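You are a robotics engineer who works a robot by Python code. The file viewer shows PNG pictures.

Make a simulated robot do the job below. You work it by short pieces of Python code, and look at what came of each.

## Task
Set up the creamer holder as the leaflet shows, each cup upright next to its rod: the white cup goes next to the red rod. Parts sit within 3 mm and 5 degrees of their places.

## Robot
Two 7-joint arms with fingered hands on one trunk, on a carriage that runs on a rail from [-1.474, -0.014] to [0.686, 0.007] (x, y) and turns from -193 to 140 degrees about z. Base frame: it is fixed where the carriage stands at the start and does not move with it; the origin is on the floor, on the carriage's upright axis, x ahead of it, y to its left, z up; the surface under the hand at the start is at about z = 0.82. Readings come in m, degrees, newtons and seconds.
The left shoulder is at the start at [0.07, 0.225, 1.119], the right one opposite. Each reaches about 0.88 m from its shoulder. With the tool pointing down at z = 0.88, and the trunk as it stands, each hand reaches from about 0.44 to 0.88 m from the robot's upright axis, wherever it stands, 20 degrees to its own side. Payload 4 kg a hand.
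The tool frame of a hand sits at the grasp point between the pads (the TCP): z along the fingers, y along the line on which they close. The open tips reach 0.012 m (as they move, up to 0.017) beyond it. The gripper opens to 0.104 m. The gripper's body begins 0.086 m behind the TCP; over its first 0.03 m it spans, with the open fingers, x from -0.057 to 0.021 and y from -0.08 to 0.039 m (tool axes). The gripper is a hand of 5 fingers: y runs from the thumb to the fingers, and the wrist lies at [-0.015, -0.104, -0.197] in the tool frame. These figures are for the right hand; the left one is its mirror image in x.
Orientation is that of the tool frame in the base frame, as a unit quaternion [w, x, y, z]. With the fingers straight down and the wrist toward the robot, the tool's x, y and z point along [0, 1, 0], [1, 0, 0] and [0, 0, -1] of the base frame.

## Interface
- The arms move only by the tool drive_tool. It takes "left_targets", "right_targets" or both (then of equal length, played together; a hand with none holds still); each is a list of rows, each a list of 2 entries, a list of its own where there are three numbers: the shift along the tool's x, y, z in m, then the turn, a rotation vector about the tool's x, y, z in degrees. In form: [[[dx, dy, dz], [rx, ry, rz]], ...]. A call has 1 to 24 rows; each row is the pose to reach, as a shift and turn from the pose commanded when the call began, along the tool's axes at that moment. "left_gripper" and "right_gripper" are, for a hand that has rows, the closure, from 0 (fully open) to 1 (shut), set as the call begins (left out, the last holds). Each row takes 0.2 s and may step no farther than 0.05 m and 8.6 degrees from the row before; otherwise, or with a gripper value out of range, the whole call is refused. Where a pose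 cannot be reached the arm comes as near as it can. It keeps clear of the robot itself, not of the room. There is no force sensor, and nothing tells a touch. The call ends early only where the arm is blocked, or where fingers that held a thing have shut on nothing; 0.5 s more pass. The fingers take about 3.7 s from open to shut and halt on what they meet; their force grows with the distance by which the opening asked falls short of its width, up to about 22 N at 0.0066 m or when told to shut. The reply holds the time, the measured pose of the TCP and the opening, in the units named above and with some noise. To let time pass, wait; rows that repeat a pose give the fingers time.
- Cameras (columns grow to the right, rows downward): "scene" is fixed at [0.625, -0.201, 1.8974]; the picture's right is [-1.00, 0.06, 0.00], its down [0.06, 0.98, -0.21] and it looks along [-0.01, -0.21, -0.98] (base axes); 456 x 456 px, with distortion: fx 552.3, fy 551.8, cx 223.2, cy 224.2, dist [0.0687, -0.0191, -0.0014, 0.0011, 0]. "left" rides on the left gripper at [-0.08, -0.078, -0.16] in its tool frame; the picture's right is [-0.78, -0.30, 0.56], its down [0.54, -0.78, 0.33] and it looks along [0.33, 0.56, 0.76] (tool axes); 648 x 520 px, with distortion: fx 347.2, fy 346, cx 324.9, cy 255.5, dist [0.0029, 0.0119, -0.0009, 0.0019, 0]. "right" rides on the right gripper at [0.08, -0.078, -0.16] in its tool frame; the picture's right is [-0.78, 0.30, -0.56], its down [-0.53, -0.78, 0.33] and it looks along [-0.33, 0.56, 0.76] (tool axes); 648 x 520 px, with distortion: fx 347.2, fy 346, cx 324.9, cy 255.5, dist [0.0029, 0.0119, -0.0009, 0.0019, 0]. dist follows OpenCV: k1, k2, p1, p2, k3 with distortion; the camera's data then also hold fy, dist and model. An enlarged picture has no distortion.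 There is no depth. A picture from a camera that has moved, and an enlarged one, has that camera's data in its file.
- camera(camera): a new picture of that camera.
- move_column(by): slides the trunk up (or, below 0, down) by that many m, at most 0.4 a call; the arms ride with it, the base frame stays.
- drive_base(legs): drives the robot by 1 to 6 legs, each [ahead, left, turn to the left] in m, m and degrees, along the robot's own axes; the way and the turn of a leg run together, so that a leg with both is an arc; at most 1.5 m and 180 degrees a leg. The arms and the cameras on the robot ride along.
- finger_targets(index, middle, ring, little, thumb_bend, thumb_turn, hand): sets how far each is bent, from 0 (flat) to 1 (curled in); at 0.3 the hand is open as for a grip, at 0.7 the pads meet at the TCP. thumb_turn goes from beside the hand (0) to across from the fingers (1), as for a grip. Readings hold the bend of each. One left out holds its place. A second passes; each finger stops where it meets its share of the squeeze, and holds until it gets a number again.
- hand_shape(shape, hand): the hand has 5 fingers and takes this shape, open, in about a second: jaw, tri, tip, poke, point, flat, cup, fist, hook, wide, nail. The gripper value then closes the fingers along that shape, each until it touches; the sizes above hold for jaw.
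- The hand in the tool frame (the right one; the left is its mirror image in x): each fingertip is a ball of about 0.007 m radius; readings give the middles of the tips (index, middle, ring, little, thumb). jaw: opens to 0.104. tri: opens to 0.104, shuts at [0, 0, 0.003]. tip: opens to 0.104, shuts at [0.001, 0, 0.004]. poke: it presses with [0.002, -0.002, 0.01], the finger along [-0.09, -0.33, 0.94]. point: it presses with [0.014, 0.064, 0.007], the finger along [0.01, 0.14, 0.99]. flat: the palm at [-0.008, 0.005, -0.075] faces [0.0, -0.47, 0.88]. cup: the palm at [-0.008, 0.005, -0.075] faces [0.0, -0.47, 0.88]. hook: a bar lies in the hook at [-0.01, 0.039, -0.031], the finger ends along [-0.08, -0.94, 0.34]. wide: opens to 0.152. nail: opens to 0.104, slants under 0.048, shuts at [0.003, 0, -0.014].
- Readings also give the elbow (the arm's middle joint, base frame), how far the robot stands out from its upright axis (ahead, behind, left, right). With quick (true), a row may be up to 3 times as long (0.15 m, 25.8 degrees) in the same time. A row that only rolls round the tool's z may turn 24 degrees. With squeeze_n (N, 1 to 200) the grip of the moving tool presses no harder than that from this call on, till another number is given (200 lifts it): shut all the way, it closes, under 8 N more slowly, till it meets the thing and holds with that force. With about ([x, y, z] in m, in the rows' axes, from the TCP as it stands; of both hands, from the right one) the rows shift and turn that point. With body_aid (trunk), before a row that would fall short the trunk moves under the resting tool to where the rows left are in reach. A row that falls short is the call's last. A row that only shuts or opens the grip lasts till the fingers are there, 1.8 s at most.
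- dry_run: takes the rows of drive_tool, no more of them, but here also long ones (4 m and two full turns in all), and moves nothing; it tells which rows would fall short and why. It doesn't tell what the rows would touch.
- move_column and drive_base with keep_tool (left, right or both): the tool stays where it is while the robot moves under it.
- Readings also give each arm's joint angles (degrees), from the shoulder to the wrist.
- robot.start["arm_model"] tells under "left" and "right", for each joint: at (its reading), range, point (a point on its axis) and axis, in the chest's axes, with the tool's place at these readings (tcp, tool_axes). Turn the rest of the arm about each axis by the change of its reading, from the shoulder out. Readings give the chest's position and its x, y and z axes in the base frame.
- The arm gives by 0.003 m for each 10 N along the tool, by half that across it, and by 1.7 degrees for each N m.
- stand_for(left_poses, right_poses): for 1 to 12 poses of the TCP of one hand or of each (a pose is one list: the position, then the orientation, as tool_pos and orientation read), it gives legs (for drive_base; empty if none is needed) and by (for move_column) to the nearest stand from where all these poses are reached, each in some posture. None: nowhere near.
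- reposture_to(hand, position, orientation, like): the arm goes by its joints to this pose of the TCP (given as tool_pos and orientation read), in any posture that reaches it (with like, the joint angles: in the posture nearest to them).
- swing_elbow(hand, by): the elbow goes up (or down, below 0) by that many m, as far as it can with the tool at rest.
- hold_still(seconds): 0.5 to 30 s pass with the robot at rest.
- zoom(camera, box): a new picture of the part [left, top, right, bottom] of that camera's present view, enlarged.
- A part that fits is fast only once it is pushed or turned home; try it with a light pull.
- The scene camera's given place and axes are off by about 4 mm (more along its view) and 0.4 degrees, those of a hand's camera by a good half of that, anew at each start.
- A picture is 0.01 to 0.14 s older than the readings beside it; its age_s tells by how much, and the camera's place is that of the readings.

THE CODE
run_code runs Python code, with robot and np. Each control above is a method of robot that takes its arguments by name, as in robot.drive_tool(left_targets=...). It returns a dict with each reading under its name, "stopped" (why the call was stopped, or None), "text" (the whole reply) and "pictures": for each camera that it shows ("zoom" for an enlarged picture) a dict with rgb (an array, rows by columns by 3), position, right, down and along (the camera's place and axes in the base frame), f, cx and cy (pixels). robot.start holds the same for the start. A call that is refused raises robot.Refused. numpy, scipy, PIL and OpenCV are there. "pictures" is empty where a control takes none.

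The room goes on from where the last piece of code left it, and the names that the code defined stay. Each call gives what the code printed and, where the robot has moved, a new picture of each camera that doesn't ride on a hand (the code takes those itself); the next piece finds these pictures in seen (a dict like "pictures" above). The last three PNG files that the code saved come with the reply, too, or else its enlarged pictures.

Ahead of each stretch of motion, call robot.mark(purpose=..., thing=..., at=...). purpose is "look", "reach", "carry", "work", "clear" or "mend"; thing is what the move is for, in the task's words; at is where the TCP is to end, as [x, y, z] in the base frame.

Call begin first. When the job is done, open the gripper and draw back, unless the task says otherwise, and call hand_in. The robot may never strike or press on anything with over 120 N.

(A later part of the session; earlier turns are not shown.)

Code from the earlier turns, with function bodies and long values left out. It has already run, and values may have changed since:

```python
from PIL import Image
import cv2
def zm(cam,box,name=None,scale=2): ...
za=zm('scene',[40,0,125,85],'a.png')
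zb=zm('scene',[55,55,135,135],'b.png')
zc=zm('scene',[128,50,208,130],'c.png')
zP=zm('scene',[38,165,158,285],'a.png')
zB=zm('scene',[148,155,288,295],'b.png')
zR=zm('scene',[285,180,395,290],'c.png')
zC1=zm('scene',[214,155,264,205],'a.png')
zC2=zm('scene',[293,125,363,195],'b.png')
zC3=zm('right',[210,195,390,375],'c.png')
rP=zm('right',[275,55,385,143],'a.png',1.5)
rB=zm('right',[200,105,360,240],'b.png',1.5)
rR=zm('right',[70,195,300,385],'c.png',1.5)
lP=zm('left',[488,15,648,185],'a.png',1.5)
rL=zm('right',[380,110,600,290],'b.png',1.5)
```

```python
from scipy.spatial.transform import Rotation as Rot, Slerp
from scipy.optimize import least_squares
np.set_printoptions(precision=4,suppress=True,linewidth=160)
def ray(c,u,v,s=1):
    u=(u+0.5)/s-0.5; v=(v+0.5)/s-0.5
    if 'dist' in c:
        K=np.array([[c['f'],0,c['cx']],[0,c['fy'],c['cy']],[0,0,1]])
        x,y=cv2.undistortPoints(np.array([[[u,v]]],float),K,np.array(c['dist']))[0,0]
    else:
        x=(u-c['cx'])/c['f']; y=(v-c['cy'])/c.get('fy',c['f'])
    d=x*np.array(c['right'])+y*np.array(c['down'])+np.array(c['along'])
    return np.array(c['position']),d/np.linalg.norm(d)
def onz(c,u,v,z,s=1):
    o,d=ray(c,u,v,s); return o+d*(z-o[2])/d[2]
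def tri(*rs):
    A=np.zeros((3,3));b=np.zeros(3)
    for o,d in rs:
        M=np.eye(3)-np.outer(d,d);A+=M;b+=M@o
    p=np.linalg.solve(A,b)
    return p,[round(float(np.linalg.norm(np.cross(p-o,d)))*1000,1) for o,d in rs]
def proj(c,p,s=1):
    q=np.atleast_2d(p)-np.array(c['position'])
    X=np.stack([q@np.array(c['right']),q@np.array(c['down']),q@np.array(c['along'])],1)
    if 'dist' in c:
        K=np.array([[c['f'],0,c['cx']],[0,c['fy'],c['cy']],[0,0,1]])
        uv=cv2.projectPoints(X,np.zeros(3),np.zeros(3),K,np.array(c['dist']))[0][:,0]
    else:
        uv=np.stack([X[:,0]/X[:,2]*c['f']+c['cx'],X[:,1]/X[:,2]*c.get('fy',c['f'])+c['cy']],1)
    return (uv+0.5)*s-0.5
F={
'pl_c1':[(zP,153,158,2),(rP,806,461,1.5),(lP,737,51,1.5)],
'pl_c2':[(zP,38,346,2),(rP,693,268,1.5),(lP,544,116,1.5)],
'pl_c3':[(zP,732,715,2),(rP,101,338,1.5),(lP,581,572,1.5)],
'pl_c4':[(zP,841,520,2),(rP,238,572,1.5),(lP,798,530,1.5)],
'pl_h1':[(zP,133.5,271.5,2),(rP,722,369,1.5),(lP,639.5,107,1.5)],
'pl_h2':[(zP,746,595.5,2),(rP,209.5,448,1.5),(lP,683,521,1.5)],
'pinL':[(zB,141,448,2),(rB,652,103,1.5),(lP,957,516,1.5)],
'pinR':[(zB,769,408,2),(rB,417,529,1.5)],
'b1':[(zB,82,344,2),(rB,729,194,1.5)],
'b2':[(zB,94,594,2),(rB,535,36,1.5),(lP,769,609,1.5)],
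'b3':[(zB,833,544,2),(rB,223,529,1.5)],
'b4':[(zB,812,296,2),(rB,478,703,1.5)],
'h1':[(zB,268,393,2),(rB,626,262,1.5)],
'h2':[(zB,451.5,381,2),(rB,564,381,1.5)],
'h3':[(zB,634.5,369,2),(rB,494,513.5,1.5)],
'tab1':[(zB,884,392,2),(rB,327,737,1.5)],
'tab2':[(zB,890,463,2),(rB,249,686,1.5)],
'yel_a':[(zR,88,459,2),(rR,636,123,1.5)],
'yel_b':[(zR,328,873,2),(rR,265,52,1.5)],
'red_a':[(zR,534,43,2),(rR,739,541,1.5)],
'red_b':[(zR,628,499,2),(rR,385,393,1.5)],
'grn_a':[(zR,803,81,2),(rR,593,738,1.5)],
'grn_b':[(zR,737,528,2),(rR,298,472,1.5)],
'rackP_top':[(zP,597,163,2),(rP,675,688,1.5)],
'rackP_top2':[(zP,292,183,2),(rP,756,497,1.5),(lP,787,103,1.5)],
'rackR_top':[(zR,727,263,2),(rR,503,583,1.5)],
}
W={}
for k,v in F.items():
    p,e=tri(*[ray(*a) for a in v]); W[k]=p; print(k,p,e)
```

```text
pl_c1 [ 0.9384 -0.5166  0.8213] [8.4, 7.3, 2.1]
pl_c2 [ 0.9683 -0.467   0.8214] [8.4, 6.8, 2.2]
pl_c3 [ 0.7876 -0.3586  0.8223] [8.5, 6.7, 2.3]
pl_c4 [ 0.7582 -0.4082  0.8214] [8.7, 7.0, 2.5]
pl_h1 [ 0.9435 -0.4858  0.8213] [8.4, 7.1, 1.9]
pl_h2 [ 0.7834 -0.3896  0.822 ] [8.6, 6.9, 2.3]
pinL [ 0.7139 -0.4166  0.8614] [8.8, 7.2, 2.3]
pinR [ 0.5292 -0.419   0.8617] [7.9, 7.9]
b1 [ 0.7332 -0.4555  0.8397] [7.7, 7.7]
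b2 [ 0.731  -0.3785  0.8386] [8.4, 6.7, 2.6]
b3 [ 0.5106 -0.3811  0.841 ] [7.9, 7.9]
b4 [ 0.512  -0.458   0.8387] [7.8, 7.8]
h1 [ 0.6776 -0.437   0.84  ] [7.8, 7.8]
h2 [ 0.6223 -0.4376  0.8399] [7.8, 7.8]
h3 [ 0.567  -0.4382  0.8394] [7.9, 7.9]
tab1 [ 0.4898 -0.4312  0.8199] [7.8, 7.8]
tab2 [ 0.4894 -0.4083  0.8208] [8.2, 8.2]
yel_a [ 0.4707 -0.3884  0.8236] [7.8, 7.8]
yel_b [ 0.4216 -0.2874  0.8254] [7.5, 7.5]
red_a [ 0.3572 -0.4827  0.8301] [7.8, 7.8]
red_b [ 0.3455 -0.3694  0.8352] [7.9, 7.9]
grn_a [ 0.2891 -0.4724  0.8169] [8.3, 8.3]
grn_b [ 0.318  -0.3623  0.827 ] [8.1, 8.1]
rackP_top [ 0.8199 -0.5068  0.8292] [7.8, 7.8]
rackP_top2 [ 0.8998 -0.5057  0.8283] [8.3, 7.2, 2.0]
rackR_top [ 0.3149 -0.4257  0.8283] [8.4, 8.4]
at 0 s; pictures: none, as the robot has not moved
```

```python
AM=robot.start['arm_model']
def fk(h,q,allp=False):
    m=AM[h]; R=np.eye(3); t=np.zeros(3); pts=[];axs=[]
    for i in range(7):
        a=np.array(m['axis'][i]);a/=np.linalg.norm(a); p=np.array(m['point'][i])
        pts.append(R@p+t); axs.append(R@a)
        th=np.radians(q[i]-m['at'][i]); K=np.array([[0,-a[2],a[1]],[a[2],0,-a[0]],[-a[1],a[0],0]])
        Ri=np.eye(3)+np.sin(th)*K+(1-np.cos(th))*K@K
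        t=t+R@(p-Ri@p); R=R@Ri
    P=R@np.array(m['tcp'])+t; Rt=R@np.array(m['tool_axes']).T
    return (P,Rt,np.array(pts),np.array(axs)) if allp else (P,Rt)
for h in ['left','right']:
    P,Rt,pts,axs=fk(h,np.zeros(7),True); print(h,P,Rt,pts,axs,sep='\n')
for i in range(4):
    c=robot.camera(camera='right'); p=c['pictures']['right']; print(p['position'],p['along'],p['right'],list(c.keys()))
print(c['text'])
zm('right',[310,180,430,280],'a.png',1.5)
zm('right',[245,360,375,470],'b.png',1.5)
zm('scene',[376,100,456,180],'c.png',2)
```

```text
left
[ 0.0348  0.2099 -0.8804]
[[-0.0001  0.7987 -0.6017]
 [ 1.     -0.     -0.0002]
 [-0.0002 -0.6017 -0.7987]]
[[ 0.07    0.155   0.    ]
 [ 0.07    0.225   0.    ]
 [ 0.07    0.225  -0.1019]
 [ 0.09    0.225  -0.34  ]
 [ 0.0701  0.2249 -0.4425]
 [ 0.0701  0.225  -0.66  ]
 [ 0.0701  0.2249 -0.715 ]]
[[ 0.     -1.      0.    ]
 [ 1.      0.      0.0001]
 [-0.0001  0.0001  1.    ]
 [ 0.     -1.      0.0001]
 [ 0.      0.0001  1.    ]
 [ 0.     -1.      0.0002]
 [-0.0001  0.0002  1.    ]]
right
[ 0.0347 -0.2099 -0.8803]
[[-0.0001  0.7987 -0.6018]
 [ 1.      0.0002  0.0001]
 [ 0.0002 -0.6018 -0.7987]]
[[ 0.07   -0.155   0.    ]
 [ 0.07   -0.225   0.    ]
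 [ 0.07   -0.225  -0.102 ]
 [ 0.09   -0.2251 -0.34  ]
 [ 0.0699 -0.225  -0.4424]
 [ 0.0699 -0.2249 -0.6599]
 [ 0.0699 -0.2249 -0.7149]]
[[ 0.     -1.      0.    ]
 [-1.      0.     -0.0001]
 [ 0.0001 -0.     -1.    ]
 [ 0.0001 -1.     -0.0001]
 [-0.      0.0001 -1.    ]
 [ 0.0001 -1.     -0.0002]
 [ 0.      0.0002 -1.    ]]
[ 0.2095 -0.3527  1.2583] [ 0.555  -0.3354 -0.7613] [ 0.2967 -0.7752  0.5577] ['stopped', 'text', 'taken', 'pictures']
[ 0.2095 -0.3527  1.2583] [ 0.555  -0.3354 -0.7613] [ 0.2967 -0.7752  0.5577] ['stopped', 'text', 'taken', 'pictures']
[ 0.2095 -0.3527  1.2583] [ 0.555  -0.3354 -0.7613] [ 0.2967 -0.7752  0.5577] ['stopped', 'text', 'taken', 'pictures']
[ 0.2095 -0.3527  1.2583] [ 0.555  -0.3354 -0.7613] [ 0.2967 -0.7752  0.5577] ['stopped', 'text', 'taken', 'pictures']
taken
at 0 s; pictures: a.png, b.png, c.png
```

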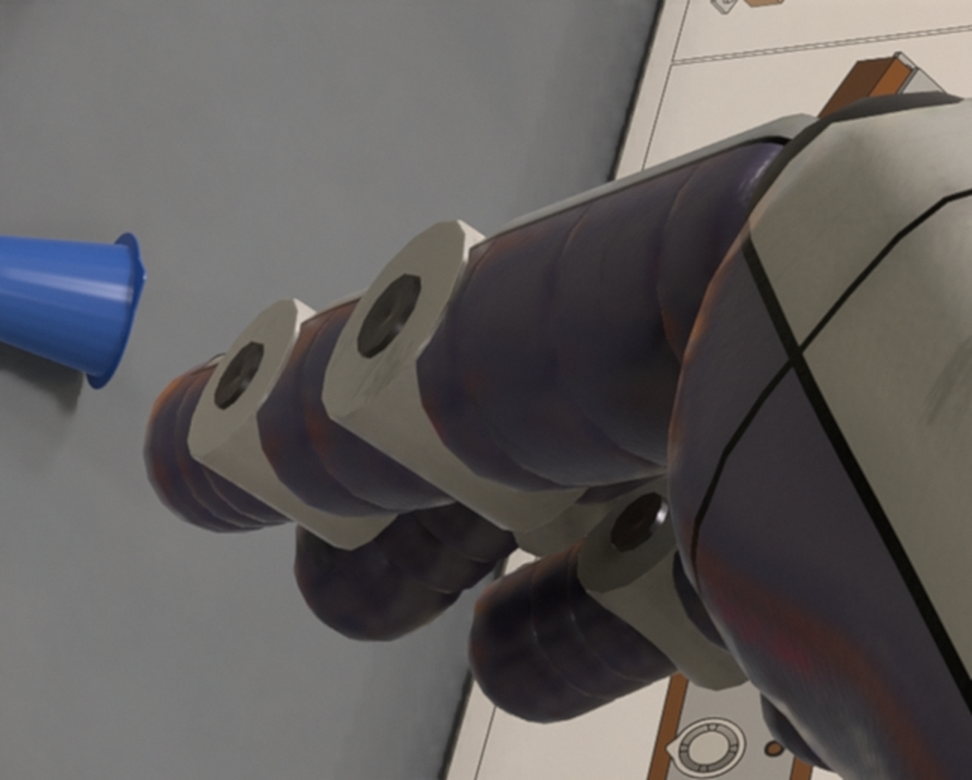

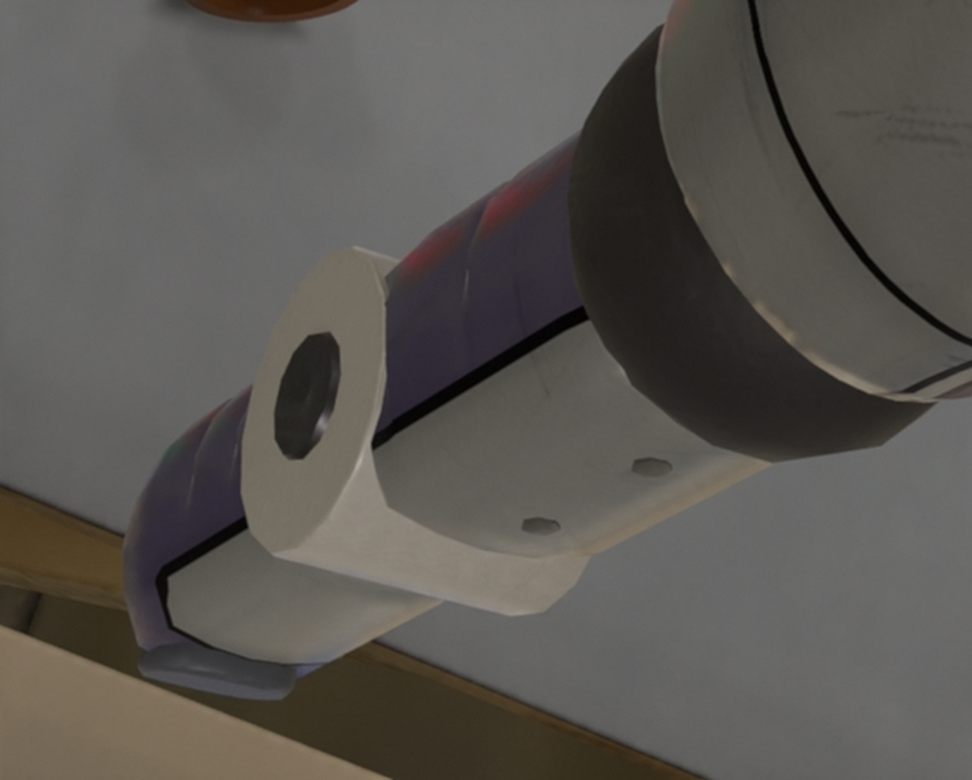

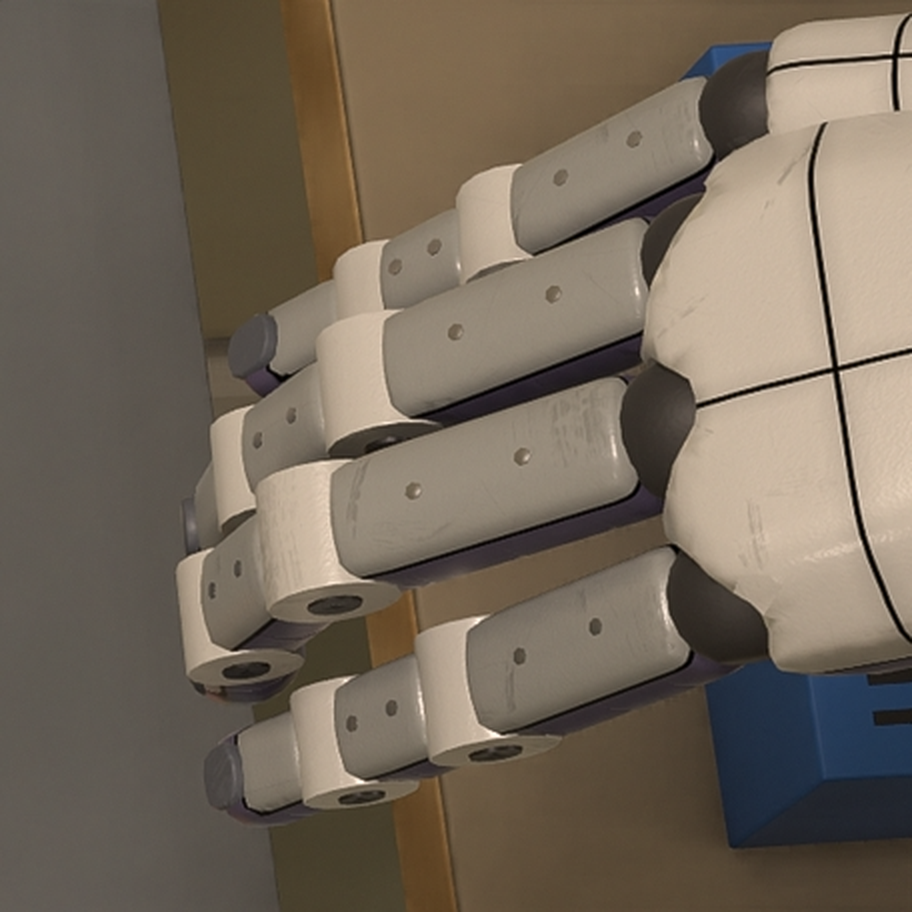

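```python
def camR(c): 
    M=np.stack([c['right'],c['down'],c['along']],1); U,_,Vt=np.linalg.svd(M); return U@Vt
CAL={'scene':np.zeros(6),'left':np.zeros(6),'right':np.zeros(6)}
def cor(c,cal=None):
    x=(cal or CAL)[c['cam']]; R=camR(c); R2=R@Rot.from_rotvec(x[3:]).as_matrix()
    d=dict(c); d['position']=np.array(c['position'])+R@x[:3]; d['right'],d['down'],d['along']=R2.T
    return d
def zm(cam,box,name=None,scale=2):
    z=robot.zoom(camera=cam,box=[int(round(b)) for b in box])['pictures']['zoom']; z['cam']=cam
    if name:
        im=Image.fromarray(z['rgb']); im=im.resize((int(im.width*scale),int(im.height*scale)),Image.LANCZOS); im.save(name)
    return z
for c in [zP,zB,zR,zC1,zC2,za,zb,zc]: c['cam']='scene'
for c in [rP,rB,rR,zC3,rL]: c['cam']='right'
lP['cam']='left'
F.update({'b3bot':[(zB,832,556,2),(rB,193,568,1.5)],
'b2bot':[(zB,100,605,2),(lP,764,644,1.5)],
'shL':[(zB,146,457,2),(rB,629,133,1.5),(lP,949,547,1.5)],
'shR':[(zB,765,418,2),(rB,395,554,1.5)],
'rackfl':[(zP,605,209,2),(rP,620,685,1.5),(lP,938,252,1.5)],
'leafBL':[(zb,149,822,2),(rL,113,161,1.5)],
})
keys=list(F)
def res(x):
    cal={'scene':x[:6],'left':x[6:12],'right':x[12:18]}
    r=[]
    for i,k in enumerate(keys):
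        p=x[18+3*i:21+3*i]
        for c,u,v,s in F[k]:
            cc=cor(c,cal); dist=np.linalg.norm(p-cc['position'])
            r+=list((proj(cc,p,s)[0]-[u,v])/s/c['f']*dist/0.0003)
    r+=list(x[:3]/[0.004,0.004,0.007])+list(x[3:6]/np.radians(0.4))
    for j in (6,12): r+=list(x[j:j+3]/[0.002,0.002,0.003])+list(x[j+3:j+6]/np.radians(0.22))
    return np.array(r)
x0=np.concatenate([np.zeros(18)]+[tri(*[ray(*a) for a in F[k]])[0] for k in keys])
s=least_squares(res,x0,loss='soft_l1',f_scale=2)
x=s.x; CAL={'scene':x[:6],'left':x[6:12],'right':x[12:18]}
for k in CAL: print(k,CAL[k][:3]*1000,np.degrees(CAL[k][3:]))
for k in keys:
    p,e=tri(*[ray(cor(a[0]),*a[1:]) for a in F[k]]);W[k]=p;print(k,p,e)
```

```text
scene [0.9724 5.7943 6.0782] [-0.4031  0.2667  0.0641]
left [-0.3976 -0.4925  0.5172] [ 0.0081 -0.0487  0.1657]
right [ 1.0969  0.8408 -0.4801] [ 0.1174  0.1091 -0.047 ]
pl_c1 [ 0.928  -0.5079  0.83  ] [0.1, 0.2, 0.2]
pl_c2 [ 0.9578 -0.4593  0.8299] [0.1, 0.2, 0.2]
pl_c3 [ 0.7817 -0.3529  0.8289] [0.1, 0.1, 0.2]
pl_c4 [ 0.7522 -0.4017  0.8283] [0.1, 0.1, 0.1]
pl_h1 [ 0.9333 -0.4777  0.8298] [0.1, 0.1, 0.2]
pl_h2 [ 0.7772 -0.3834  0.8289] [0.0, 0.1, 0.1]
pinL [ 0.7086 -0.4102  0.8676] [0.4, 0.4, 0.1]
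pinR [ 0.5256 -0.412   0.8658] [0.1, 0.1]
b1 [ 0.7267 -0.4479  0.8454] [0.0, 0.0]
b2 [ 0.7258 -0.3725  0.8447] [0.3, 0.1, 0.3]
b3 [ 0.5077 -0.3746  0.8441] [0.0, 0.0]
b4 [ 0.5081 -0.4503  0.8441] [0.1, 0.1]
h1 [ 0.672  -0.4296  0.8452] [0.1, 0.1]
h2 [ 0.6174 -0.4303  0.8449] [0.0, 0.0]
h3 [ 0.5627 -0.4308  0.8444] [0.0, 0.0]
tab1 [ 0.4865 -0.424   0.8247] [0.2, 0.2]
tab2 [ 0.4864 -0.4014  0.8248] [0.3, 0.3]
yel_a [ 0.4681 -0.3818  0.8267] [0.2, 0.2]
yel_b [ 0.4203 -0.2814  0.8242] [0.1, 0.1]
red_a [ 0.355  -0.4741  0.8376] [0.2, 0.2]
red_b [ 0.344  -0.3633  0.8353] [0.0, 0.0]
grn_a [ 0.288  -0.464   0.8245] [0.2, 0.2]
grn_b [ 0.3166 -0.3563  0.8259] [0.1, 0.1]
rackP_top [ 0.8115 -0.4981  0.8359] [0.1, 0.1]
rackP_top2 [ 0.8902 -0.4973  0.8367] [0.1, 0.1, 0.2]
rackR_top [ 0.3134 -0.4187  0.8318] [0.2, 0.2]
b3bot [ 0.5062 -0.3744  0.825 ] [0.2, 0.2]
b2bot [ 0.7262 -0.3726  0.8239] [0.3, 0.3]
shL [ 0.7084 -0.4104  0.8533] [0.4, 0.1, 0.4]
shR [ 0.5257 -0.4122  0.8523] [0.1, 0.1]
rackfl [ 0.8116 -0.4884  0.8268] [0.3, 0.3, 0.4]
leafBL [ 0.9071 -0.6285  0.8301] [0.0, 0.0]
at 0 s; pictures: none, as the robot has not moved
```

```python
def Rz(a): return Rot.from_euler('z',a,degrees=True).as_matrix()
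def Ry(a): return Rot.from_euler('y',a,degrees=True).as_matrix()
def Rx(a): return Rot.from_euler('x',a,degrees=True).as_matrix()
R0=np.array([[0,1,0],[1,0,0],[0,0,-1.]]).T
def ori(h,phi,tilt=0,pitch=0):
    # phi: heading of tool y; tilt>0: index side down
    return Rz(phi)@R0@Ry(-tilt if h=='right' else tilt)@Rx(pitch)
print(ori('right',0,50))
KZ={}
for h in ['left','right']:
    P,Rt,pts,axs=fk(h,np.zeros(7),True); KZ[h]=(P,Rt,pts,np.round(axs))
def rv(a,t): return Rot.from_rotvec(a*t).as_matrix()
def ik_all(h,P,R,n=36):
    P0,Rt0,pts,ax=KZ[h]; S=pts[1]; Rw=R@Rt0.T; Wp=P-Rw@(P0-pts[5]); d=np.linalg.norm(Wp-S)
    u=pts[3]-S; f=pts[5]-pts[3]; lu,lf=np.linalg.norm(u),np.linalg.norm(f)
    c=(d*d-lu*lu-lf*lf)/(2*lu*lf)
    if abs(c)>1: return []
    q4=np.arccos(c)+np.arccos(u@f/lu/lf); R4=rv(ax[3],q4); w0=u+R4@f; w0/=np.linalg.norm(w0); w1=(Wp-S)/d
    k=np.cross(w0,w1); Ra=rv(k/np.linalg.norm(k),np.arccos(np.clip(w0@w1,-1,1)))
    Rs=Rot.from_rotvec(np.outer(np.linspace(-np.pi,np.pi,n,endpoint=False),w1)).as_matrix()@Ra
    e=Rot.from_matrix(Rs).as_euler('YXZ',degrees=True)*[ax[0][1],ax[1][0],ax[2][2]]
    g=Rot.from_matrix(np.transpose(Rs@R4,(0,2,1))@Rw).as_euler('ZYZ',degrees=True)
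    out=[];rng=np.array(AM[h]['range'])
    for i in range(n):
        for gg in (g[i],np.array([g[i][0]+180,-g[i][1],g[i][2]+180])):
            q=np.concatenate([e[i],[np.degrees(q4)],((gg+180)%360-180)*[ax[4][2],ax[5][1],ax[6][2]]])
            m=min((q-rng[:,0]).min(),(rng[:,1]-q).min()); el=S+Rs[i]@u
            if m>0 and (abs(el[1])>0.22 or el[0]>0.22): out.append((m,q,el))
    return out
def tochest(st,P,R):
    A=Rz(st[1]); return A.T@(np.array(P)-[st[0],st[0]*0.01,st[2]]),A.T@R
def best(h,st,P,R,neg=True):
    o=[a for a in ik_all(h,*tochest(st,P,R)) if (a[1][5]<0)==neg and a[2][2]+st[2]>0.95]
    return max(o,key=lambda a:a[0]) if o else (-1,np.zeros(7),np.zeros(3))
poses={'plpick':('left',[.855,-.43,.83],ori('left',-121)),'plplace':('left',[.617,-.411,.86],ori('left',-90)),
'brown':('right',[.355,-.52,.84],ori('right',-72,-27)),'blue':('right',[.575,-.495,.84],ori('right',20,-27)),'white':('right',[.435,-.515,.84],ori('right',-188,-27)),
'cup1':('right',[.672,-.40,.87],ori('right',0,50)),'cup3':('right',[.562,-.40,.87],ori('right',0,50)),
'grn':('right',[.311,-.376,.84],ori('right',-15,20)),'yel':('right',[.429,-.30,.84],ori('right',25,20)),'red':('right',[.346,-.383,.84],ori('right',6,20)),
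'rod1':('right',[.672,-.43,.95],ori('right',-70,-70)),'rod3':('right',[.562,-.43,.92],ori('right',-70,-70))}
print(list(poses))
for x_ in [0.45,0.55,0.65]:
  for hd in [-60,-75,-90]:
    for z_ in [1.2,1.3,1.4]:
        ms=[int(best(h,(x_,hd,z_),P,R)[0]) for h,P,R in poses.values()]
        print(x_,hd,z_,ms,min(ms))
```

```text
[[ 0.      1.      0.    ]
 [ 0.6428  0.     -0.766 ]
 [-0.766   0.     -0.6428]]
['plpick', 'plplace', 'brown', 'blue', 'white', 'cup1', 'cup3', 'grn', 'yel', 'red', 'rod1', 'rod3']
0.45 -60 1.2 [55, 29, 20, 43, 13, 20, 5, -1, -1, 0, 19, 16] -1
0.45 -60 1.3 [59, 40, 34, 46, 17, 34, 20, 12, 10, 15, 33, 32] 10
0.45 -60 1.4 [50, 39, 52, 32, 24, 43, 39, 30, 29, 33, 51, 48] 24
0.45 -75 1.2 [43, 18, 27, 37, 16, 30, 13, 0, 1, 6, 30, 24] 0
0.45 -75 1.3 [54, 29, 40, 29, 18, 34, 27, 15, 16, 20, 43, 39] 15
0.45 -75 1.4 [69, 45, 58, -1, 15, 31, 46, 33, 34, 38, 43, 45] -1
0.45 -90 1.2 [34, 7, 38, 4, 12, 21, 22, 8, 10, 15, 40, 35] 4
0.45 -90 1.3 [46, 19, 51, -1, 10, 22, 35, 22, 23, 28, 37, 50] -1
0.45 -90 1.4 [63, 36, 58, -1, 9, 20, 38, 39, 41, 45, 31, 40] -1
0.55 -60 1.2 [45, 27, 27, 42, 11, 6, -1, 5, -1, 8, 12, 15] -1
0.55 -60 1.3 [55, 28, 40, 45, 15, 21, 13, 19, 12, 21, 27, 31] 12
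0.55 -60 1.4 [47, 26, 43, 43, 24, 40, 33, 37, 31, 39, 45, 43] 24
0.55 -75 1.2 [33, 24, 32, 38, 15, 14, 3, 6, 0, 11, 22, 22] 0
0.55 -75 1.3 [45, 35, 44, 40, 17, 29, 18, 20, 15, 24, 35, 37] 15
0.55 -75 1.4 [62, 39, 63, 10, 19, 47, 37, 37, 33, 41, 51, 48] 10
0.55 -90 1.2 [23, 13, 41, 27, 13, 23, 11, 11, 8, 18, 33, 32] 8
0.55 -90 1.3 [35, 25, 54, 8, 13, 37, 26, 25, 22, 30, 46, 46] 8
0.55 -90 1.4 [52, 41, 65, -1, 12, 36, 44, 42, 39, 47, 41, 45] -1
0.65 -60 1.2 [41, 11, 30, 39, 10, -1, -1, 19, 6, 21, 11, 21] -1
0.65 -60 1.3 [46, 13, 42, 41, 17, 13, 12, 25, 17, 25, 26, 36] 12
0.65 -60 1.4 [40, 12, 44, 41, 28, 33, 32, 40, 29, 30, 45, 40] 12
0.65 -75 1.2 [28, 23, 41, 36, 13, 4, -1, 17, 7, 21, 18, 25] -1
0.65 -75 1.3 [40, 25, 52, 39, 16, 19, 15, 30, 21, 31, 32, 40] 15
0.65 -75 1.4 [57, 24, 59, 31, 28, 38, 34, 34, 38, 37, 51, 49] 24
0.65 -90 1.2 [18, 25, 49, 29, 9, 12, 6, 21, 12, 26, 28, 33] 6
0.65 -90 1.3 [30, 30, 62, 29, 16, 26, 21, 33, 25, 38, 42, 48] 16
0.65 -90 1.4 [47, 37, 59, -1, 26, 45, 40, 50, 43, 55, 49, 47] -1
at 0 s; pictures: none, as the robot has not moved
```

```python
from scipy.ndimage import map_coordinates, gaussian_filter
def smooth(c,sig=0.8):
    if '_sm' not in c: c['_sm']=np.stack([gaussian_filter(c['rgb'][...,i].astype(np.float32),sig) for i in range(3)],-1)
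    return c['_sm']
def edges(c,uv,n,rng):
    im=smooth(c); ts=np.arange(-rng,rng+.01,0.25)
    P=uv[:,None,:]+ts[None,:,None]*n[:,None,:]
    V=np.stack([map_coordinates(im[...,i],[P[...,1],P[...,0]],order=1,mode='nearest') for i in range(3)],-1)
    V=gaussian_filter(V,(0,2,0)); G=np.linalg.norm(np.gradient(V,axis=1),axis=-1)*4
    k=G.argmax(1); off=np.zeros(len(uv))
    for i,j in enumerate(k):
        a,b=max(j-5,0),min(j+6,len(ts)); w=np.clip(G[i,a:b]-0.6*G[i,j],0,None); off[i]=(w*ts[a:b]).sum()/max(w.sum(),1e-9)
    H,Wd=im.shape[:2]
    ok=(k>1)&(k<len(ts)-2)&(uv[:,0]>2)&(uv[:,0]<Wd-3)&(uv[:,1]>2)&(uv[:,1]<H-3)
    return uv+off[:,None]*n,G.max(1)*ok
def curve2d(c,P,T):
    uv=proj(c,P); t=proj(c,P+T*1e-4)-uv; t/=np.linalg.norm(t,axis=1)[:,None]+1e-12
    return uv,np.stack([-t[:,1],t[:,0]],1)
def circ(ctr,r,R=np.eye(3),n=40,a0=0,a1=360):
    a=np.radians(np.linspace(a0,a1,n,endpoint=False))
    return np.array(ctr)+r*np.stack([np.cos(a),np.sin(a),0*a],1)@R.T, np.stack([-np.sin(a),np.cos(a),0*a],1)@R.T
def seg(a,b,n=30,m=0.03):
    a=np.array(a,float);b=np.array(b,float);t=np.linspace(m,1-m,n)[:,None]; return a+(b-a)*t,np.tile((b-a)/np.linalg.norm(b-a),(n,1))
def cat(*L): return np.concatenate([l[0] for l in L]),np.concatenate([l[1] for l in L])
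def fit(cams,model,x0,rngs=(8,5,3,2),prior=None,gmin=4,raw=False):
    x=np.array(x0,float)
    for c in cams: smooth(c)
    cs=cams if raw else [cor(c) for c in cams]
    for rng in rngs:
        obs=[]
        for c in cs:
            uv,n=curve2d(c,*model(x,c)); e,g=edges(c,uv,n,rng); obs.append((e,n,g>gmin))
        def r(y):
            o=[((proj(c,model(y,c)[0])-e)*n).sum(1)[ok] for c,(e,n,ok) in zip(cs,obs)]
            if prior is not None: o.append(prior(y))
            return np.concatenate(o)
        s=least_squares(r,x,loss='cauchy',f_scale=max(0.5,rng/4),x_scale=1e-3); x=s.x
    return x,float(np.median(np.abs(s.fun))),float(np.mean(np.concatenate([o[2] for o in obs])))
def draw(c,P,name=None,s=1.5,raw=False,col=(0,255,0),im=None):
    if im is None: im=cv2.resize(c['rgb'],None,fx=s,fy=s,interpolation=cv2.INTER_CUBIC)
    if P is not None:
      for u,v in proj(c if raw else cor(c),np.array(P),s):
        if abs(u)<1e4 and abs(v)<1e4: cv2.circle(im,(int(round(u*8)),int(round(v*8))),10,col,-1,cv2.LINE_AA,3)
    if name: Image.fromarray(im).save(name)
    return im
def pic(cam,name=None):
    c=robot.camera(camera=cam)['pictures'][cam]; c['cam']=cam
    if name: Image.fromarray(c['rgb']).save(name)
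    return c
def zat(cam,P,k=6,name=None,s=1.5,full=None):
    c=full or pic(cam); H,Wd=c['rgb'].shape[:2]; u,v=proj(cor(c),P)[0]
    w,h=Wd/k,H/k; u=np.clip(u,w/2,Wd-w/2); v=np.clip(v,h/2,H-h/2)
    return zm(cam,[u-w/2,v-h/2,u+w/2,v+h/2],name,s)
def tile(ims,name,cols=3,w=432):
    ims=[cv2.resize(i,(w,int(w*i.shape[0]/i.shape[1])),interpolation=cv2.INTER_AREA) for i in ims]; h=max(i.shape[0] for i in ims)
    out=np.zeros((h*((len(ims)+cols-1)//cols),w*cols,3),np.uint8)
    for j,i in enumerate(ims): out[(j//cols)*h:(j//cols)*h+i.shape[0],(j%cols)*w:(j%cols+1)*w]=i
    Image.fromarray(out).save(name)
for k,(u,v) in {'pl_r1':(293,273),'pl_r2':(475,369),'pl_r3':(658,466),'pl_k1':(231.5,376),'pl_k2':(414.5,473),'pl_k3':(598.5,570)}.items():
    W[k]=onz(cor(zP),u,v,0.8293,2)
RAD={'h1':.0043,'h2':.0043,'h3':.0043,'pl_h1':.0046,'pl_h2':.0046,'pl_r1':.0046,'pl_r2':.0046,'pl_r3':.0046,'pl_k1':.013,'pl_k2':.013,'pl_k3':.013}
OBS=[]
def survey(cam,tag,ks=None,name=None,k=6,rngs=(10,6,3,2)):
    f=pic(cam); H,Wd=f['rgb'].shape[:2]; ims=[]
    for key in ks or RAD:
        u,v=proj(cor(f),W[key])[0]
        if not(6<u<Wd-6 and 6<v<H-6) or (W[key]-f['position'])@f['along']<0.05: continue
        c=zat(cam,W[key],k,full=f); z=W[key][2]
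        mod=lambda x,c: circ([x[0],x[1],z],x[2])
        try: x,e,fr=fit([c],mod,[W[key][0],W[key][1],RAD[key]],rngs,prior=lambda y:np.array([(y[2]-RAD[key])/0.0002]))
        except Exception as ex: print(key,'fail'); continue
        uv=proj(cor(c),[x[0],x[1],z])[0]; good=e<0.5 and fr>0.85 and abs(x[2]-RAD[key])<0.0005
        print(tag,key,x,round(e,2),fr,good)
        if good: OBS.append((tag,key,{a:b for a,b in c.items() if a not in('rgb','_sm')},uv))
        ims.append(draw(c,mod(x,c)[0][::2],s=1))
    if name and ims: tile(ims,name,4,324)
survey('scene','s0',name='a.png'); survey('right','r0',name='b.png'); survey('left','l0',name='c.png')
```

```text
s0 h1 [ 0.6721 -0.4295  0.0043] 0.04 1.0 True
s0 h2 [ 0.6175 -0.4301  0.0043] 0.03 1.0 True
s0 h3 [ 0.5628 -0.4307  0.0043] 0.04 1.0 True
s0 pl_h1 [ 0.9332 -0.4776  0.0045] 0.04 1.0 True
s0 pl_h2 [ 0.7771 -0.3834  0.0045] 0.04 1.0 True
s0 pl_r1 [ 0.8922 -0.4749  0.0046] 0.06 1.0 True
s0 pl_r2 [ 0.8454 -0.4467  0.0046] 0.06 1.0 True
s0 pl_r3 [ 0.7987 -0.4185  0.0046] 0.03 1.0 True
s0 pl_k1 [ 0.908  -0.4485  0.0126] 0.07 1.0 True
s0 pl_k2 [ 0.8613 -0.4203  0.0126] 0.08 1.0 True
s0 pl_k3 [ 0.8146 -0.3921  0.0126] 0.09 1.0 True
r0 h1 [ 0.6719 -0.4296  0.0042] 0.04 1.0 True
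r0 h2 [ 0.6171 -0.4302  0.0042] 0.05 1.0 True
r0 h3 [ 0.5628 -0.4308  0.0042] 0.03 1.0 True
r0 pl_h1 [ 0.9333 -0.4776  0.0043] 0.21 1.0 True
r0 pl_h2 [ 0.777  -0.3833  0.0044] 0.12 1.0 True
r0 pl_r1 [ 0.8924 -0.4749  0.0044] 0.16 1.0 True
r0 pl_r2 [ 0.8454 -0.4466  0.0045] 0.15 1.0 True
r0 pl_r3 [ 0.7984 -0.4184  0.0045] 0.11 1.0 True
r0 pl_k1 [ 0.9085 -0.4485  0.0126] 0.13 1.0 True
r0 pl_k2 [ 0.8613 -0.4202  0.0126] 0.12 1.0 True
r0 pl_k3 [ 0.8142 -0.3921  0.0126] 0.14 1.0 True
l0 pl_h1 [ 0.9331 -0.4775  0.0044] 0.14 1.0 True
l0 pl_h2 [ 0.7771 -0.3834  0.0045] 0.08 1.0 True
l0 pl_r1 [ 0.8922 -0.4751  0.0045] 0.09 1.0 True
l0 pl_r2 [ 0.8455 -0.4468  0.0046] 0.12 1.0 True
l0 pl_r3 [ 0.7986 -0.4186  0.0046] 0.1 1.0 True
l0 pl_k1 [ 0.9082 -0.4485  0.0126] 0.12 1.0 True
l0 pl_k2 [ 0.8615 -0.4203  0.0126] 0.14 1.0 True
l0 pl_k3 [ 0.8146 -0.3919  0.0126] 0.1 1.0 True
at 0 s; pictures: a.png, b.png, c.png
```

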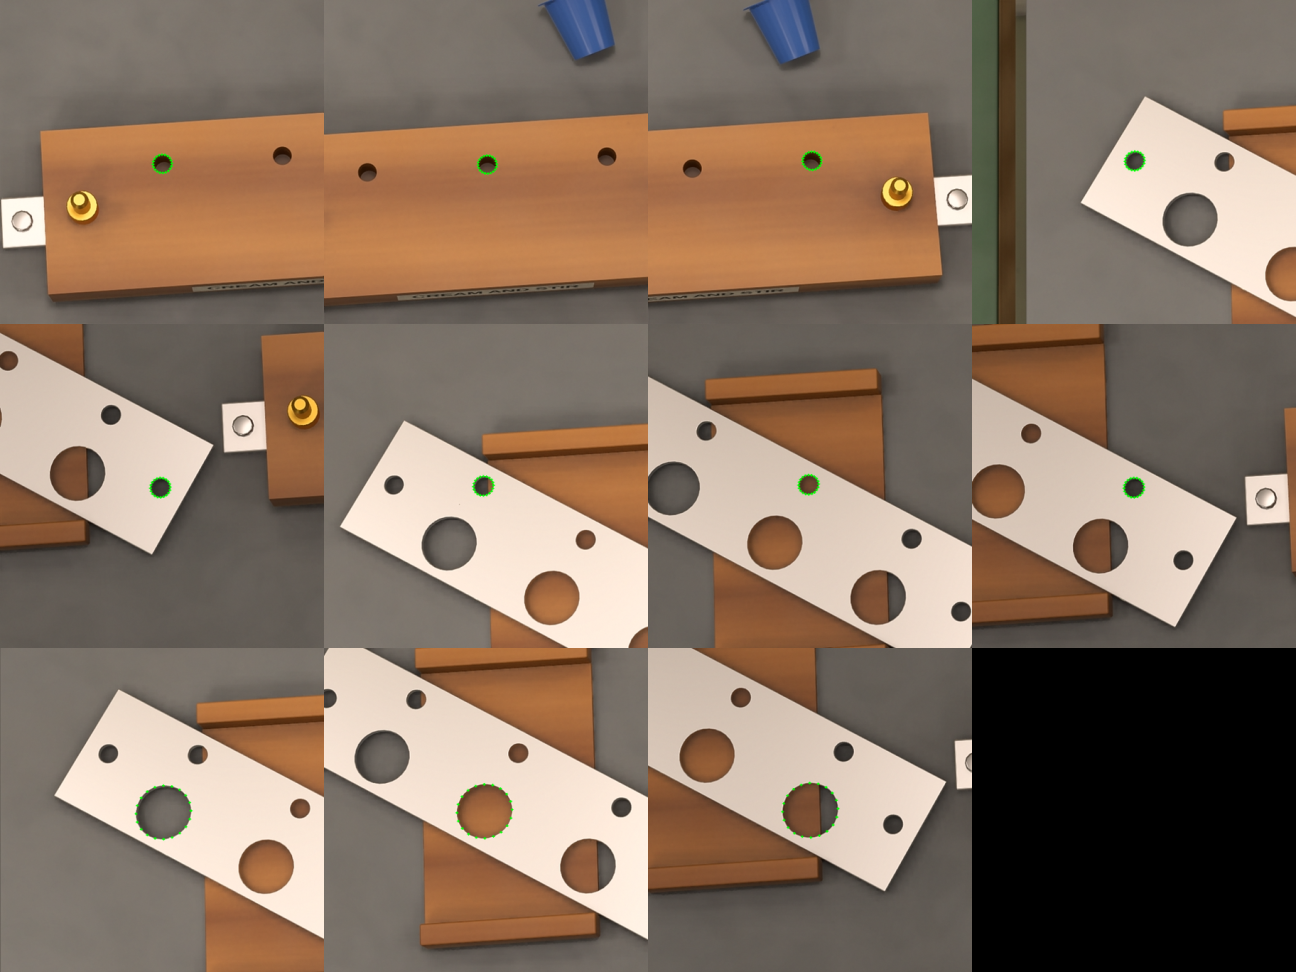

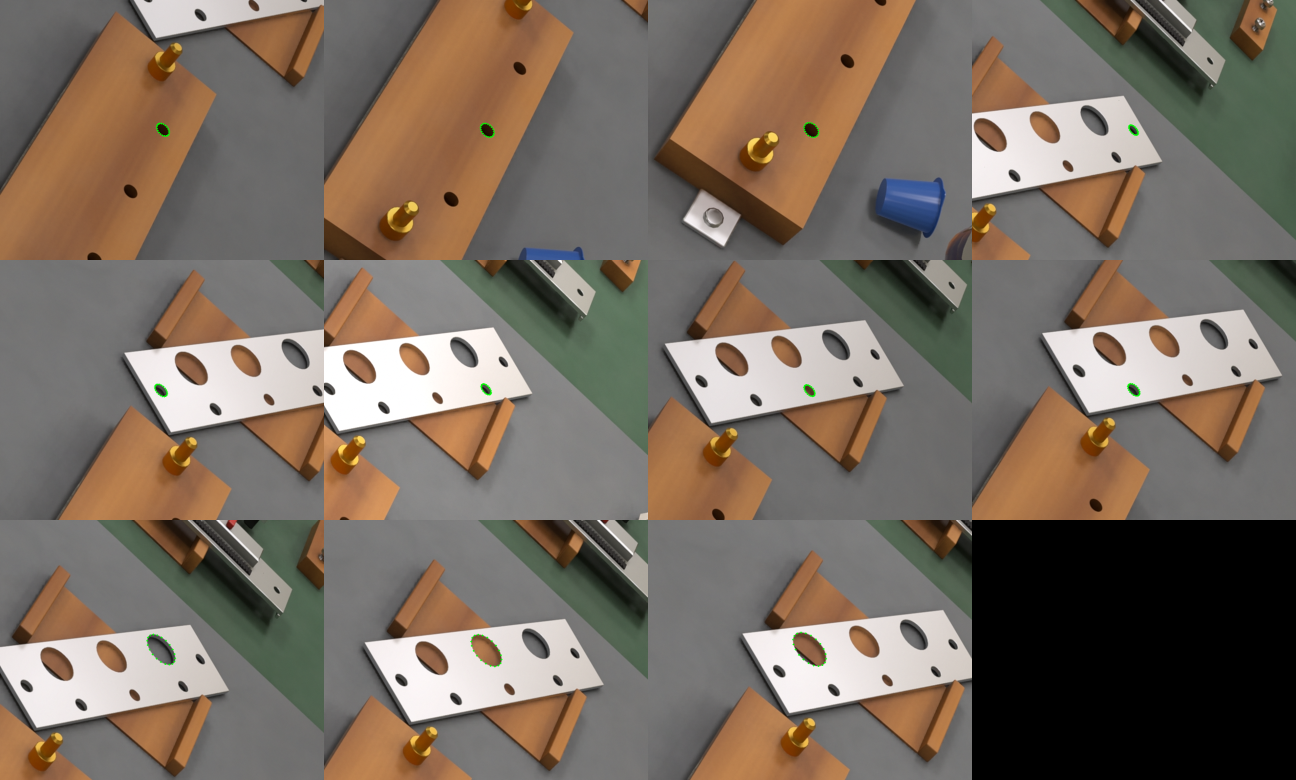

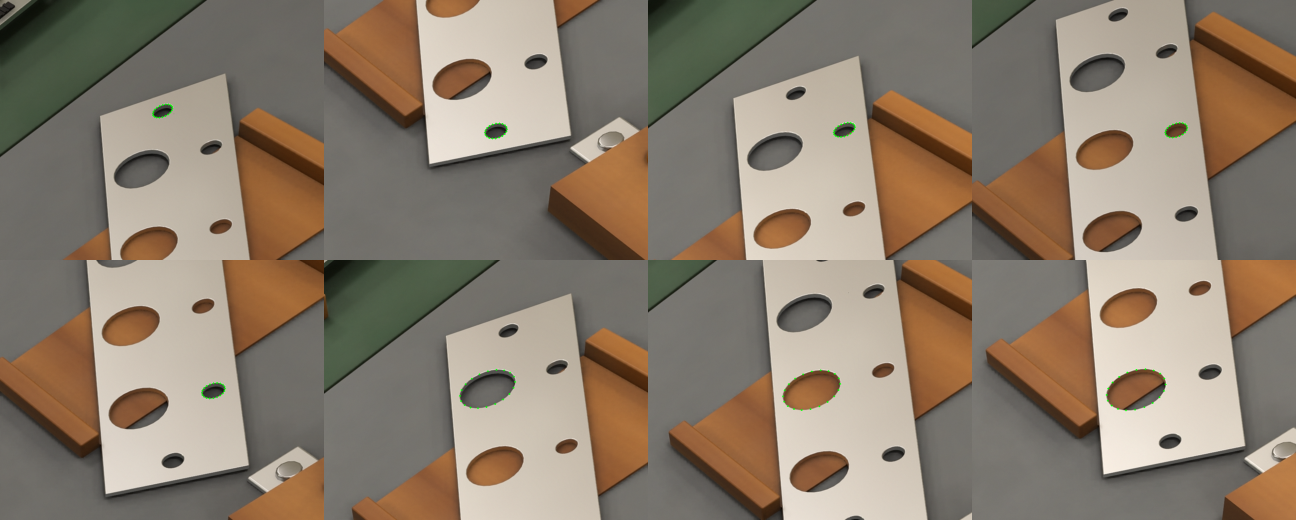

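```python
for k in ['pl_k1','pl_k2','pl_k3']: RAD[k]=0.0126
W['blue']=tri(ray(cor(zC1),470,455,2),ray(cor(zC3),730,133,2))[0]
W['white']=tri(ray(cor(zC2),208,460,2),ray(cor(zC3),652,603,2))[0]
W['brown']=tri(ray(cor(zC2),705,445,2),ray(cor(zC3),534,880,2))[0]
print(W['blue'],W['white'],W['brown'])
PICS={}
for k in ['blue','white','brown']:
    PICS[k]=[zat('scene',W[k]),zat('right',W[k])]
for k in ['yel','red','grn']:
    m=(W[k+'_a']+W[k+'_b'])/2; PICS[k]=[zat('scene',m),zat('right',m,5)]
for k in ['pinL','pinR']:
    PICS[k]=[zat('scene',W[k]),zat('right',W[k])]
g=tri(ray(cor(zb),832,98,2),ray(cor(rL),364,303,1.5)); print(g)
n=np.cross([1,0.011,0],g[0]-W['leafBL']); n/=np.linalg.norm(n)
o,d=ray(cor(rL),780,45,1.5); print('leaflet top',o+d*((W['leafBL']-o)@n)/(d@n),n)
sc=pic('scene'); print('leaf BR',onz(cor(sc),274,115,0.825),'table',onz(cor(sc),414,298,0.823),onz(cor(sc),30,324,0.823),onz(cor(sc),378,16,0.823))
def q_of(R): x=Rot.from_matrix(R).as_quat(); return [float(x[3]),*map(float,x[:3])]
def R_of(q): return Rot.from_quat([q[1],q[2],q[3],q[0]]).as_matrix()
L=[list(P)+q_of(R) for h,P,R in poses.values() if h=='left']; Rr=[list(P)+q_of(R) for h,P,R in poses.values() if h=='right']
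print(robot.stand_for(left_poses=L,right_poses=Rr)['text'])
for st in [(0.6,-70,1.37),(0.55,-65,1.37),(0.58,-68,1.38)]:
  print(st)
  for k,(h,P,R) in poses.items():
    b=best(h,st,P,R); print(k,int(b[0]),np.round(b[1]),b[2])
```

```text
[ 0.569  -0.4978  0.8367] [ 0.4294 -0.5298  0.8355] [ 0.353 -0.528  0.835]
(array([ 0.7653, -0.6977,  0.9485]), [0.3, 0.3])
leaflet top [ 0.9044 -0.7768  1.0896] [ 0.0095 -0.8682 -0.4962]
leaf BR [ 0.4898 -0.6337  0.825 ] table [ 0.2526 -0.248   0.823 ] [ 0.9816 -0.2421  0.823 ] [ 0.2556 -0.8399  0.823 ]
legs: [[0.4535, 0.0043, 0.0], [0.0, 0.0, -60.0]]
by: -0.3
(0.6, -70, 1.37)
plpick 57 [ 39.  36. -77.  86.  47. -33.   4.] [ 0.2537  0.409  -0.22  ]
plplace 28 [ 38.   6. -92.  90.   3. -73.  75.] [ 0.2811  0.2397 -0.2669]
brown 51 [-14.  61. -21.  85. 112. -20. -27.] [ 0.0464 -0.52   -0.1684]
blue 40 [ 50.  30. -81.  49. 116. -75. -78.] [ 0.3049 -0.3797 -0.1919]
white 20 [ -2.   4. -10.  93. -41. -95. 135.] [ 0.0762 -0.2473 -0.3398]
cup1 34 [  38.   36. -106.  110.  -36.  -61.   36.] [ 0.2422 -0.4118 -0.2268]
cup3 28 [  34.   54. -107.  116.  -49.  -54.   45.] [ 0.185  -0.4892 -0.1816]
grn 35 [ -2.  85. -73. 108. -87. -20. 112.] [ 0.0745 -0.5621 -0.0479]
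yel 28 [  -8.   76.  -60.  115.   95.   -8. -104.] [ 0.067  -0.5507 -0.0994]
red 35 [ -31.   14.   31.  105.   68.  -77. -115.] [-0.0819 -0.3189 -0.29  ]
rod1 43 [  34.   54.  -89.  101. -108.  -20. -126.] [ 0.1916 -0.4898 -0.1764]
rod3 47 [-19.  32.  -6.  94. 116. -42. -22.] [-0.005  -0.404  -0.2798]
(0.55, -65, 1.37)
plpick 57 [ 50.  34. -90.  79.  64. -26.  -7.] [ 0.2929  0.3997 -0.1893]
plplace 31 [ 40.   9. -92.  92.   5. -68.  70.] [ 0.2859  0.2574 -0.2614]
brown 50 [-16.  67. -29.  91. 114.  -7. -20.] [ 0.0482 -0.5339 -0.1418]
blue 43 [ 49.  32. -80.  52. 117. -71. -75.] [ 0.2993 -0.3881 -0.1919]
white 20 [  66.   32. -126.   92.   53.  -90. -146.] [ 0.3362 -0.3939 -0.1289]
cup1 36 [  39.   32. -106.  107.  -33.  -66.   37.] [ 0.2534 -0.39   -0.2347]
cup3 28 [  34.   49. -108.  116.  -45.  -61.   43.] [ 0.1977 -0.471  -0.1979]
grn 31 [ -3.  84. -75. 113. -70. -26.  97.] [ 0.0722 -0.5607 -0.057 ]
yel 25 [  27.   75. -102.  118.  -40.   -8.   40.] [ 0.1163 -0.5476 -0.0989]
red 34 [ 21.  83. -94. 110. -99. -12. 114.] [ 0.0922 -0.5595 -0.0599]
rod1 42 [  12.   48.  -58.  102. -116.   -7. -129.] [ 0.1281 -0.4677 -0.2318]
rod3 44 [-21.  31.  -7.  97. 115. -35. -21.] [-0.0169 -0.3965 -0.2811]
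(0.58, -68, 1.38)
plpick 57 [ 47.  35. -90.  82.  53. -26.   4.] [ 0.2832  0.4041 -0.1962]
plplace 29 [ 38.   7. -92.  89.   3. -69.  74.] [ 0.2788  0.2458 -0.2683]
brown 50 [-16.  60. -21.  85. 111. -17. -25.] [ 0.0408 -0.5173 -0.1723]
blue 41 [ 49.  30. -81.  47. 117. -73. -79.] [ 0.3036 -0.3759 -0.1965]
white 20 [  65.   33. -126.   91.   50.  -88. -148.] [ 0.3326 -0.3953 -0.1341]
cup1 36 [  38.   34. -106.  107.  -36.  -62.   37.] [ 0.2438 -0.4004 -0.2346]
cup3 30 [  33.   51. -107.  114.  -49.  -57.   45.] [ 0.1889 -0.4788 -0.1934]
grn 35 [  3.  83. -79. 108. -80. -23. 106.] [ 0.0765 -0.5603 -0.0595]
yel 29 [  27.   75. -101.  115.  -65.   -3.   63.] [ 0.1149 -0.5484 -0.0969]
red 34 [  25.   82.  -97.  105. -124.  -12.  138.] [ 0.0977 -0.5584 -0.0638]
rod1 44 [  22.   52.  -73.   99. -118.  -14. -122.] [ 0.1593 -0.4794 -0.2081]
rod3 46 [-19.  31.  -7.  93. 117. -39. -24.] [-0.0073 -0.3995 -0.282 ]
at 0 s; pictures: scene, 089_zoom.png, 091_zoom.png, 093_zoom.png
```

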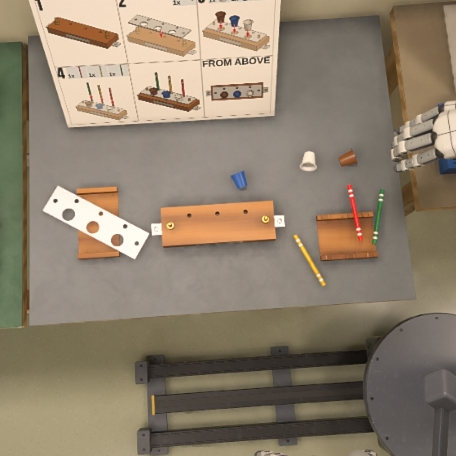

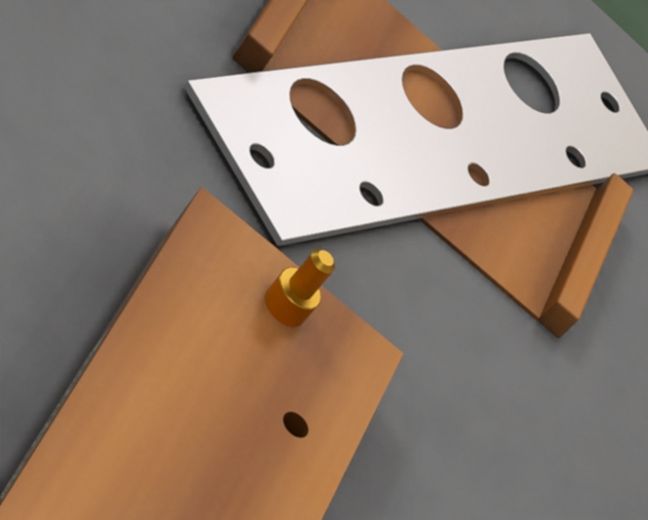

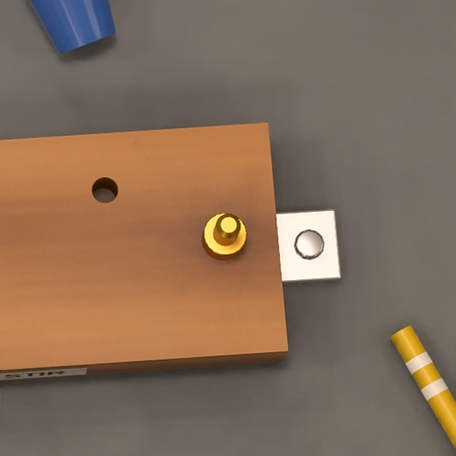

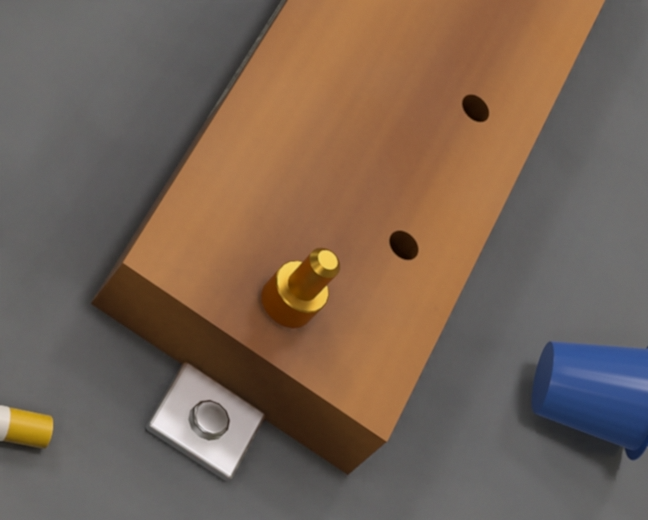

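```python
ST={}
def upd(r,pr=True):
    ST.update({k:v for k,v in r.items() if k not in('pictures',)})
    if pr: print(r['text'])
    return r
robot.mark(purpose='reach',thing='plate',at=[0.855,-0.43,0.835])
upd(robot.move_column(by=0.25,keep_tool='both'))
upd(robot.drive_base(legs=[[0.6,0.006,0]]))
pic('right','a.png'); pic('left','b.png')
```

```text
time_s: 4.2
left_tool_pos: [0.5319, -0.0571, 1.2422]
left_orientation: [-0.001, 0.706, 0.708, -0.001]
left_finger_gap: 0.1035
left_shape: jaw
left_bend: [0.3, 0.3, 0.3, 0.3, 0.3, 0.97]
left_fingertips: [[-0.0063, 0.0579, 0.0029], [0.0112, 0.0594, 0.0049], [0.0283, 0.06, -0.0003], [0.0431, 0.0577, -0.0189], [-0.0004, -0.0594, 0.0026]]
left_joint angles: [84.4, 9.3, -71.8, 100.7, 49.2, -104.4, 79.1]
left_elbow: [0.4082, 0.2609, 1.3421]
right_tool_pos: [0.2885, -0.4337, 1.0992]
right_orientation: [0.0, 0.706, 0.708, 0.0]
right_finger_gap: 0.1037
right_shape: jaw
right_bend: [0.3, 0.3, 0.3, 0.3, 0.3, 0.97]
right_fingertips: [[0.0054, 0.0586, 0.0024], [-0.0109, 0.0592, 0.0043], [-0.0276, 0.0586, 0.0005], [-0.0428, 0.0573, -0.0188], [-0.0005, -0.0584, 0.0015]]
right_joint angles: [-30.1, 26.9, 55.6, 140.5, 59.3, -91.6, -6.9]
right_elbow: [-0.0724, -0.3932, 1.1039]
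trunk travel left (down, up): [-0.864, 0.076]
robot x, y, heading: [0.0029, -0.0003, -0.0]
stands out: [0.907, 1.695, 0.322, 0.496]
chest position: [-0.0001, 0.0006, 1.3683]
chest axes: [[1.0, 0.0, 0.0001], [0.0, 1.0, -0.0001], [-0.0001, 0.0001, 1.0]]
time_s: 7.7
left_tool_pos: [1.1264, -0.0526, 1.2435]
left_orientation: [0.0, 0.707, 0.707, 0.0]
left_finger_gap: 0.1035
left_shape: jaw
left_bend: [0.3, 0.3, 0.3, 0.3, 0.3, 0.97]
left_fingertips: [[-0.0063, 0.0579, 0.0029], [0.0112, 0.0594, 0.0049], [0.0283, 0.06, -0.0003], [0.0431, 0.0577, -0.0189], [-0.0004, -0.0594, 0.0026]]
left_joint angles: [84.5, 9.3, -71.7, 100.6, 49.3, -104.4, 79.0]
left_elbow: [1.0036, 0.2662, 1.3422]
right_tool_pos: [0.8837, -0.4269, 1.1001]
right_orientation: [0.0, 0.707, 0.707, 0.001]
right_finger_gap: 0.1037
right_shape: jaw
right_bend: [0.3, 0.3, 0.3, 0.3, 0.3, 0.97]
right_fingertips: [[0.0054, 0.0586, 0.0024], [-0.0109, 0.0592, 0.0043], [-0.0276, 0.0586, 0.0005], [-0.0428, 0.0573, -0.0188], [-0.0005, -0.0584, 0.0015]]
right_joint angles: [-30.1, 26.9, 55.7, 140.5, 59.4, -91.8, -6.8]
right_elbow: [0.5278, -0.3895, 1.105]
trunk travel left (down, up): [-0.864, 0.076]
robot x, y, heading: [0.5954, 0.0031, -0.2]
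stands out: [0.606, 2.292, 0.322, 0.496]
chest position: [0.5946, 0.0063, 1.3684]
chest axes: [[1.0, -0.0016, 0.0017], [0.0016, 1.0, -0.0002], [-0.0017, 0.0002, 1.0]]
at 8 s; pictures: scene, a.png, b.png
```

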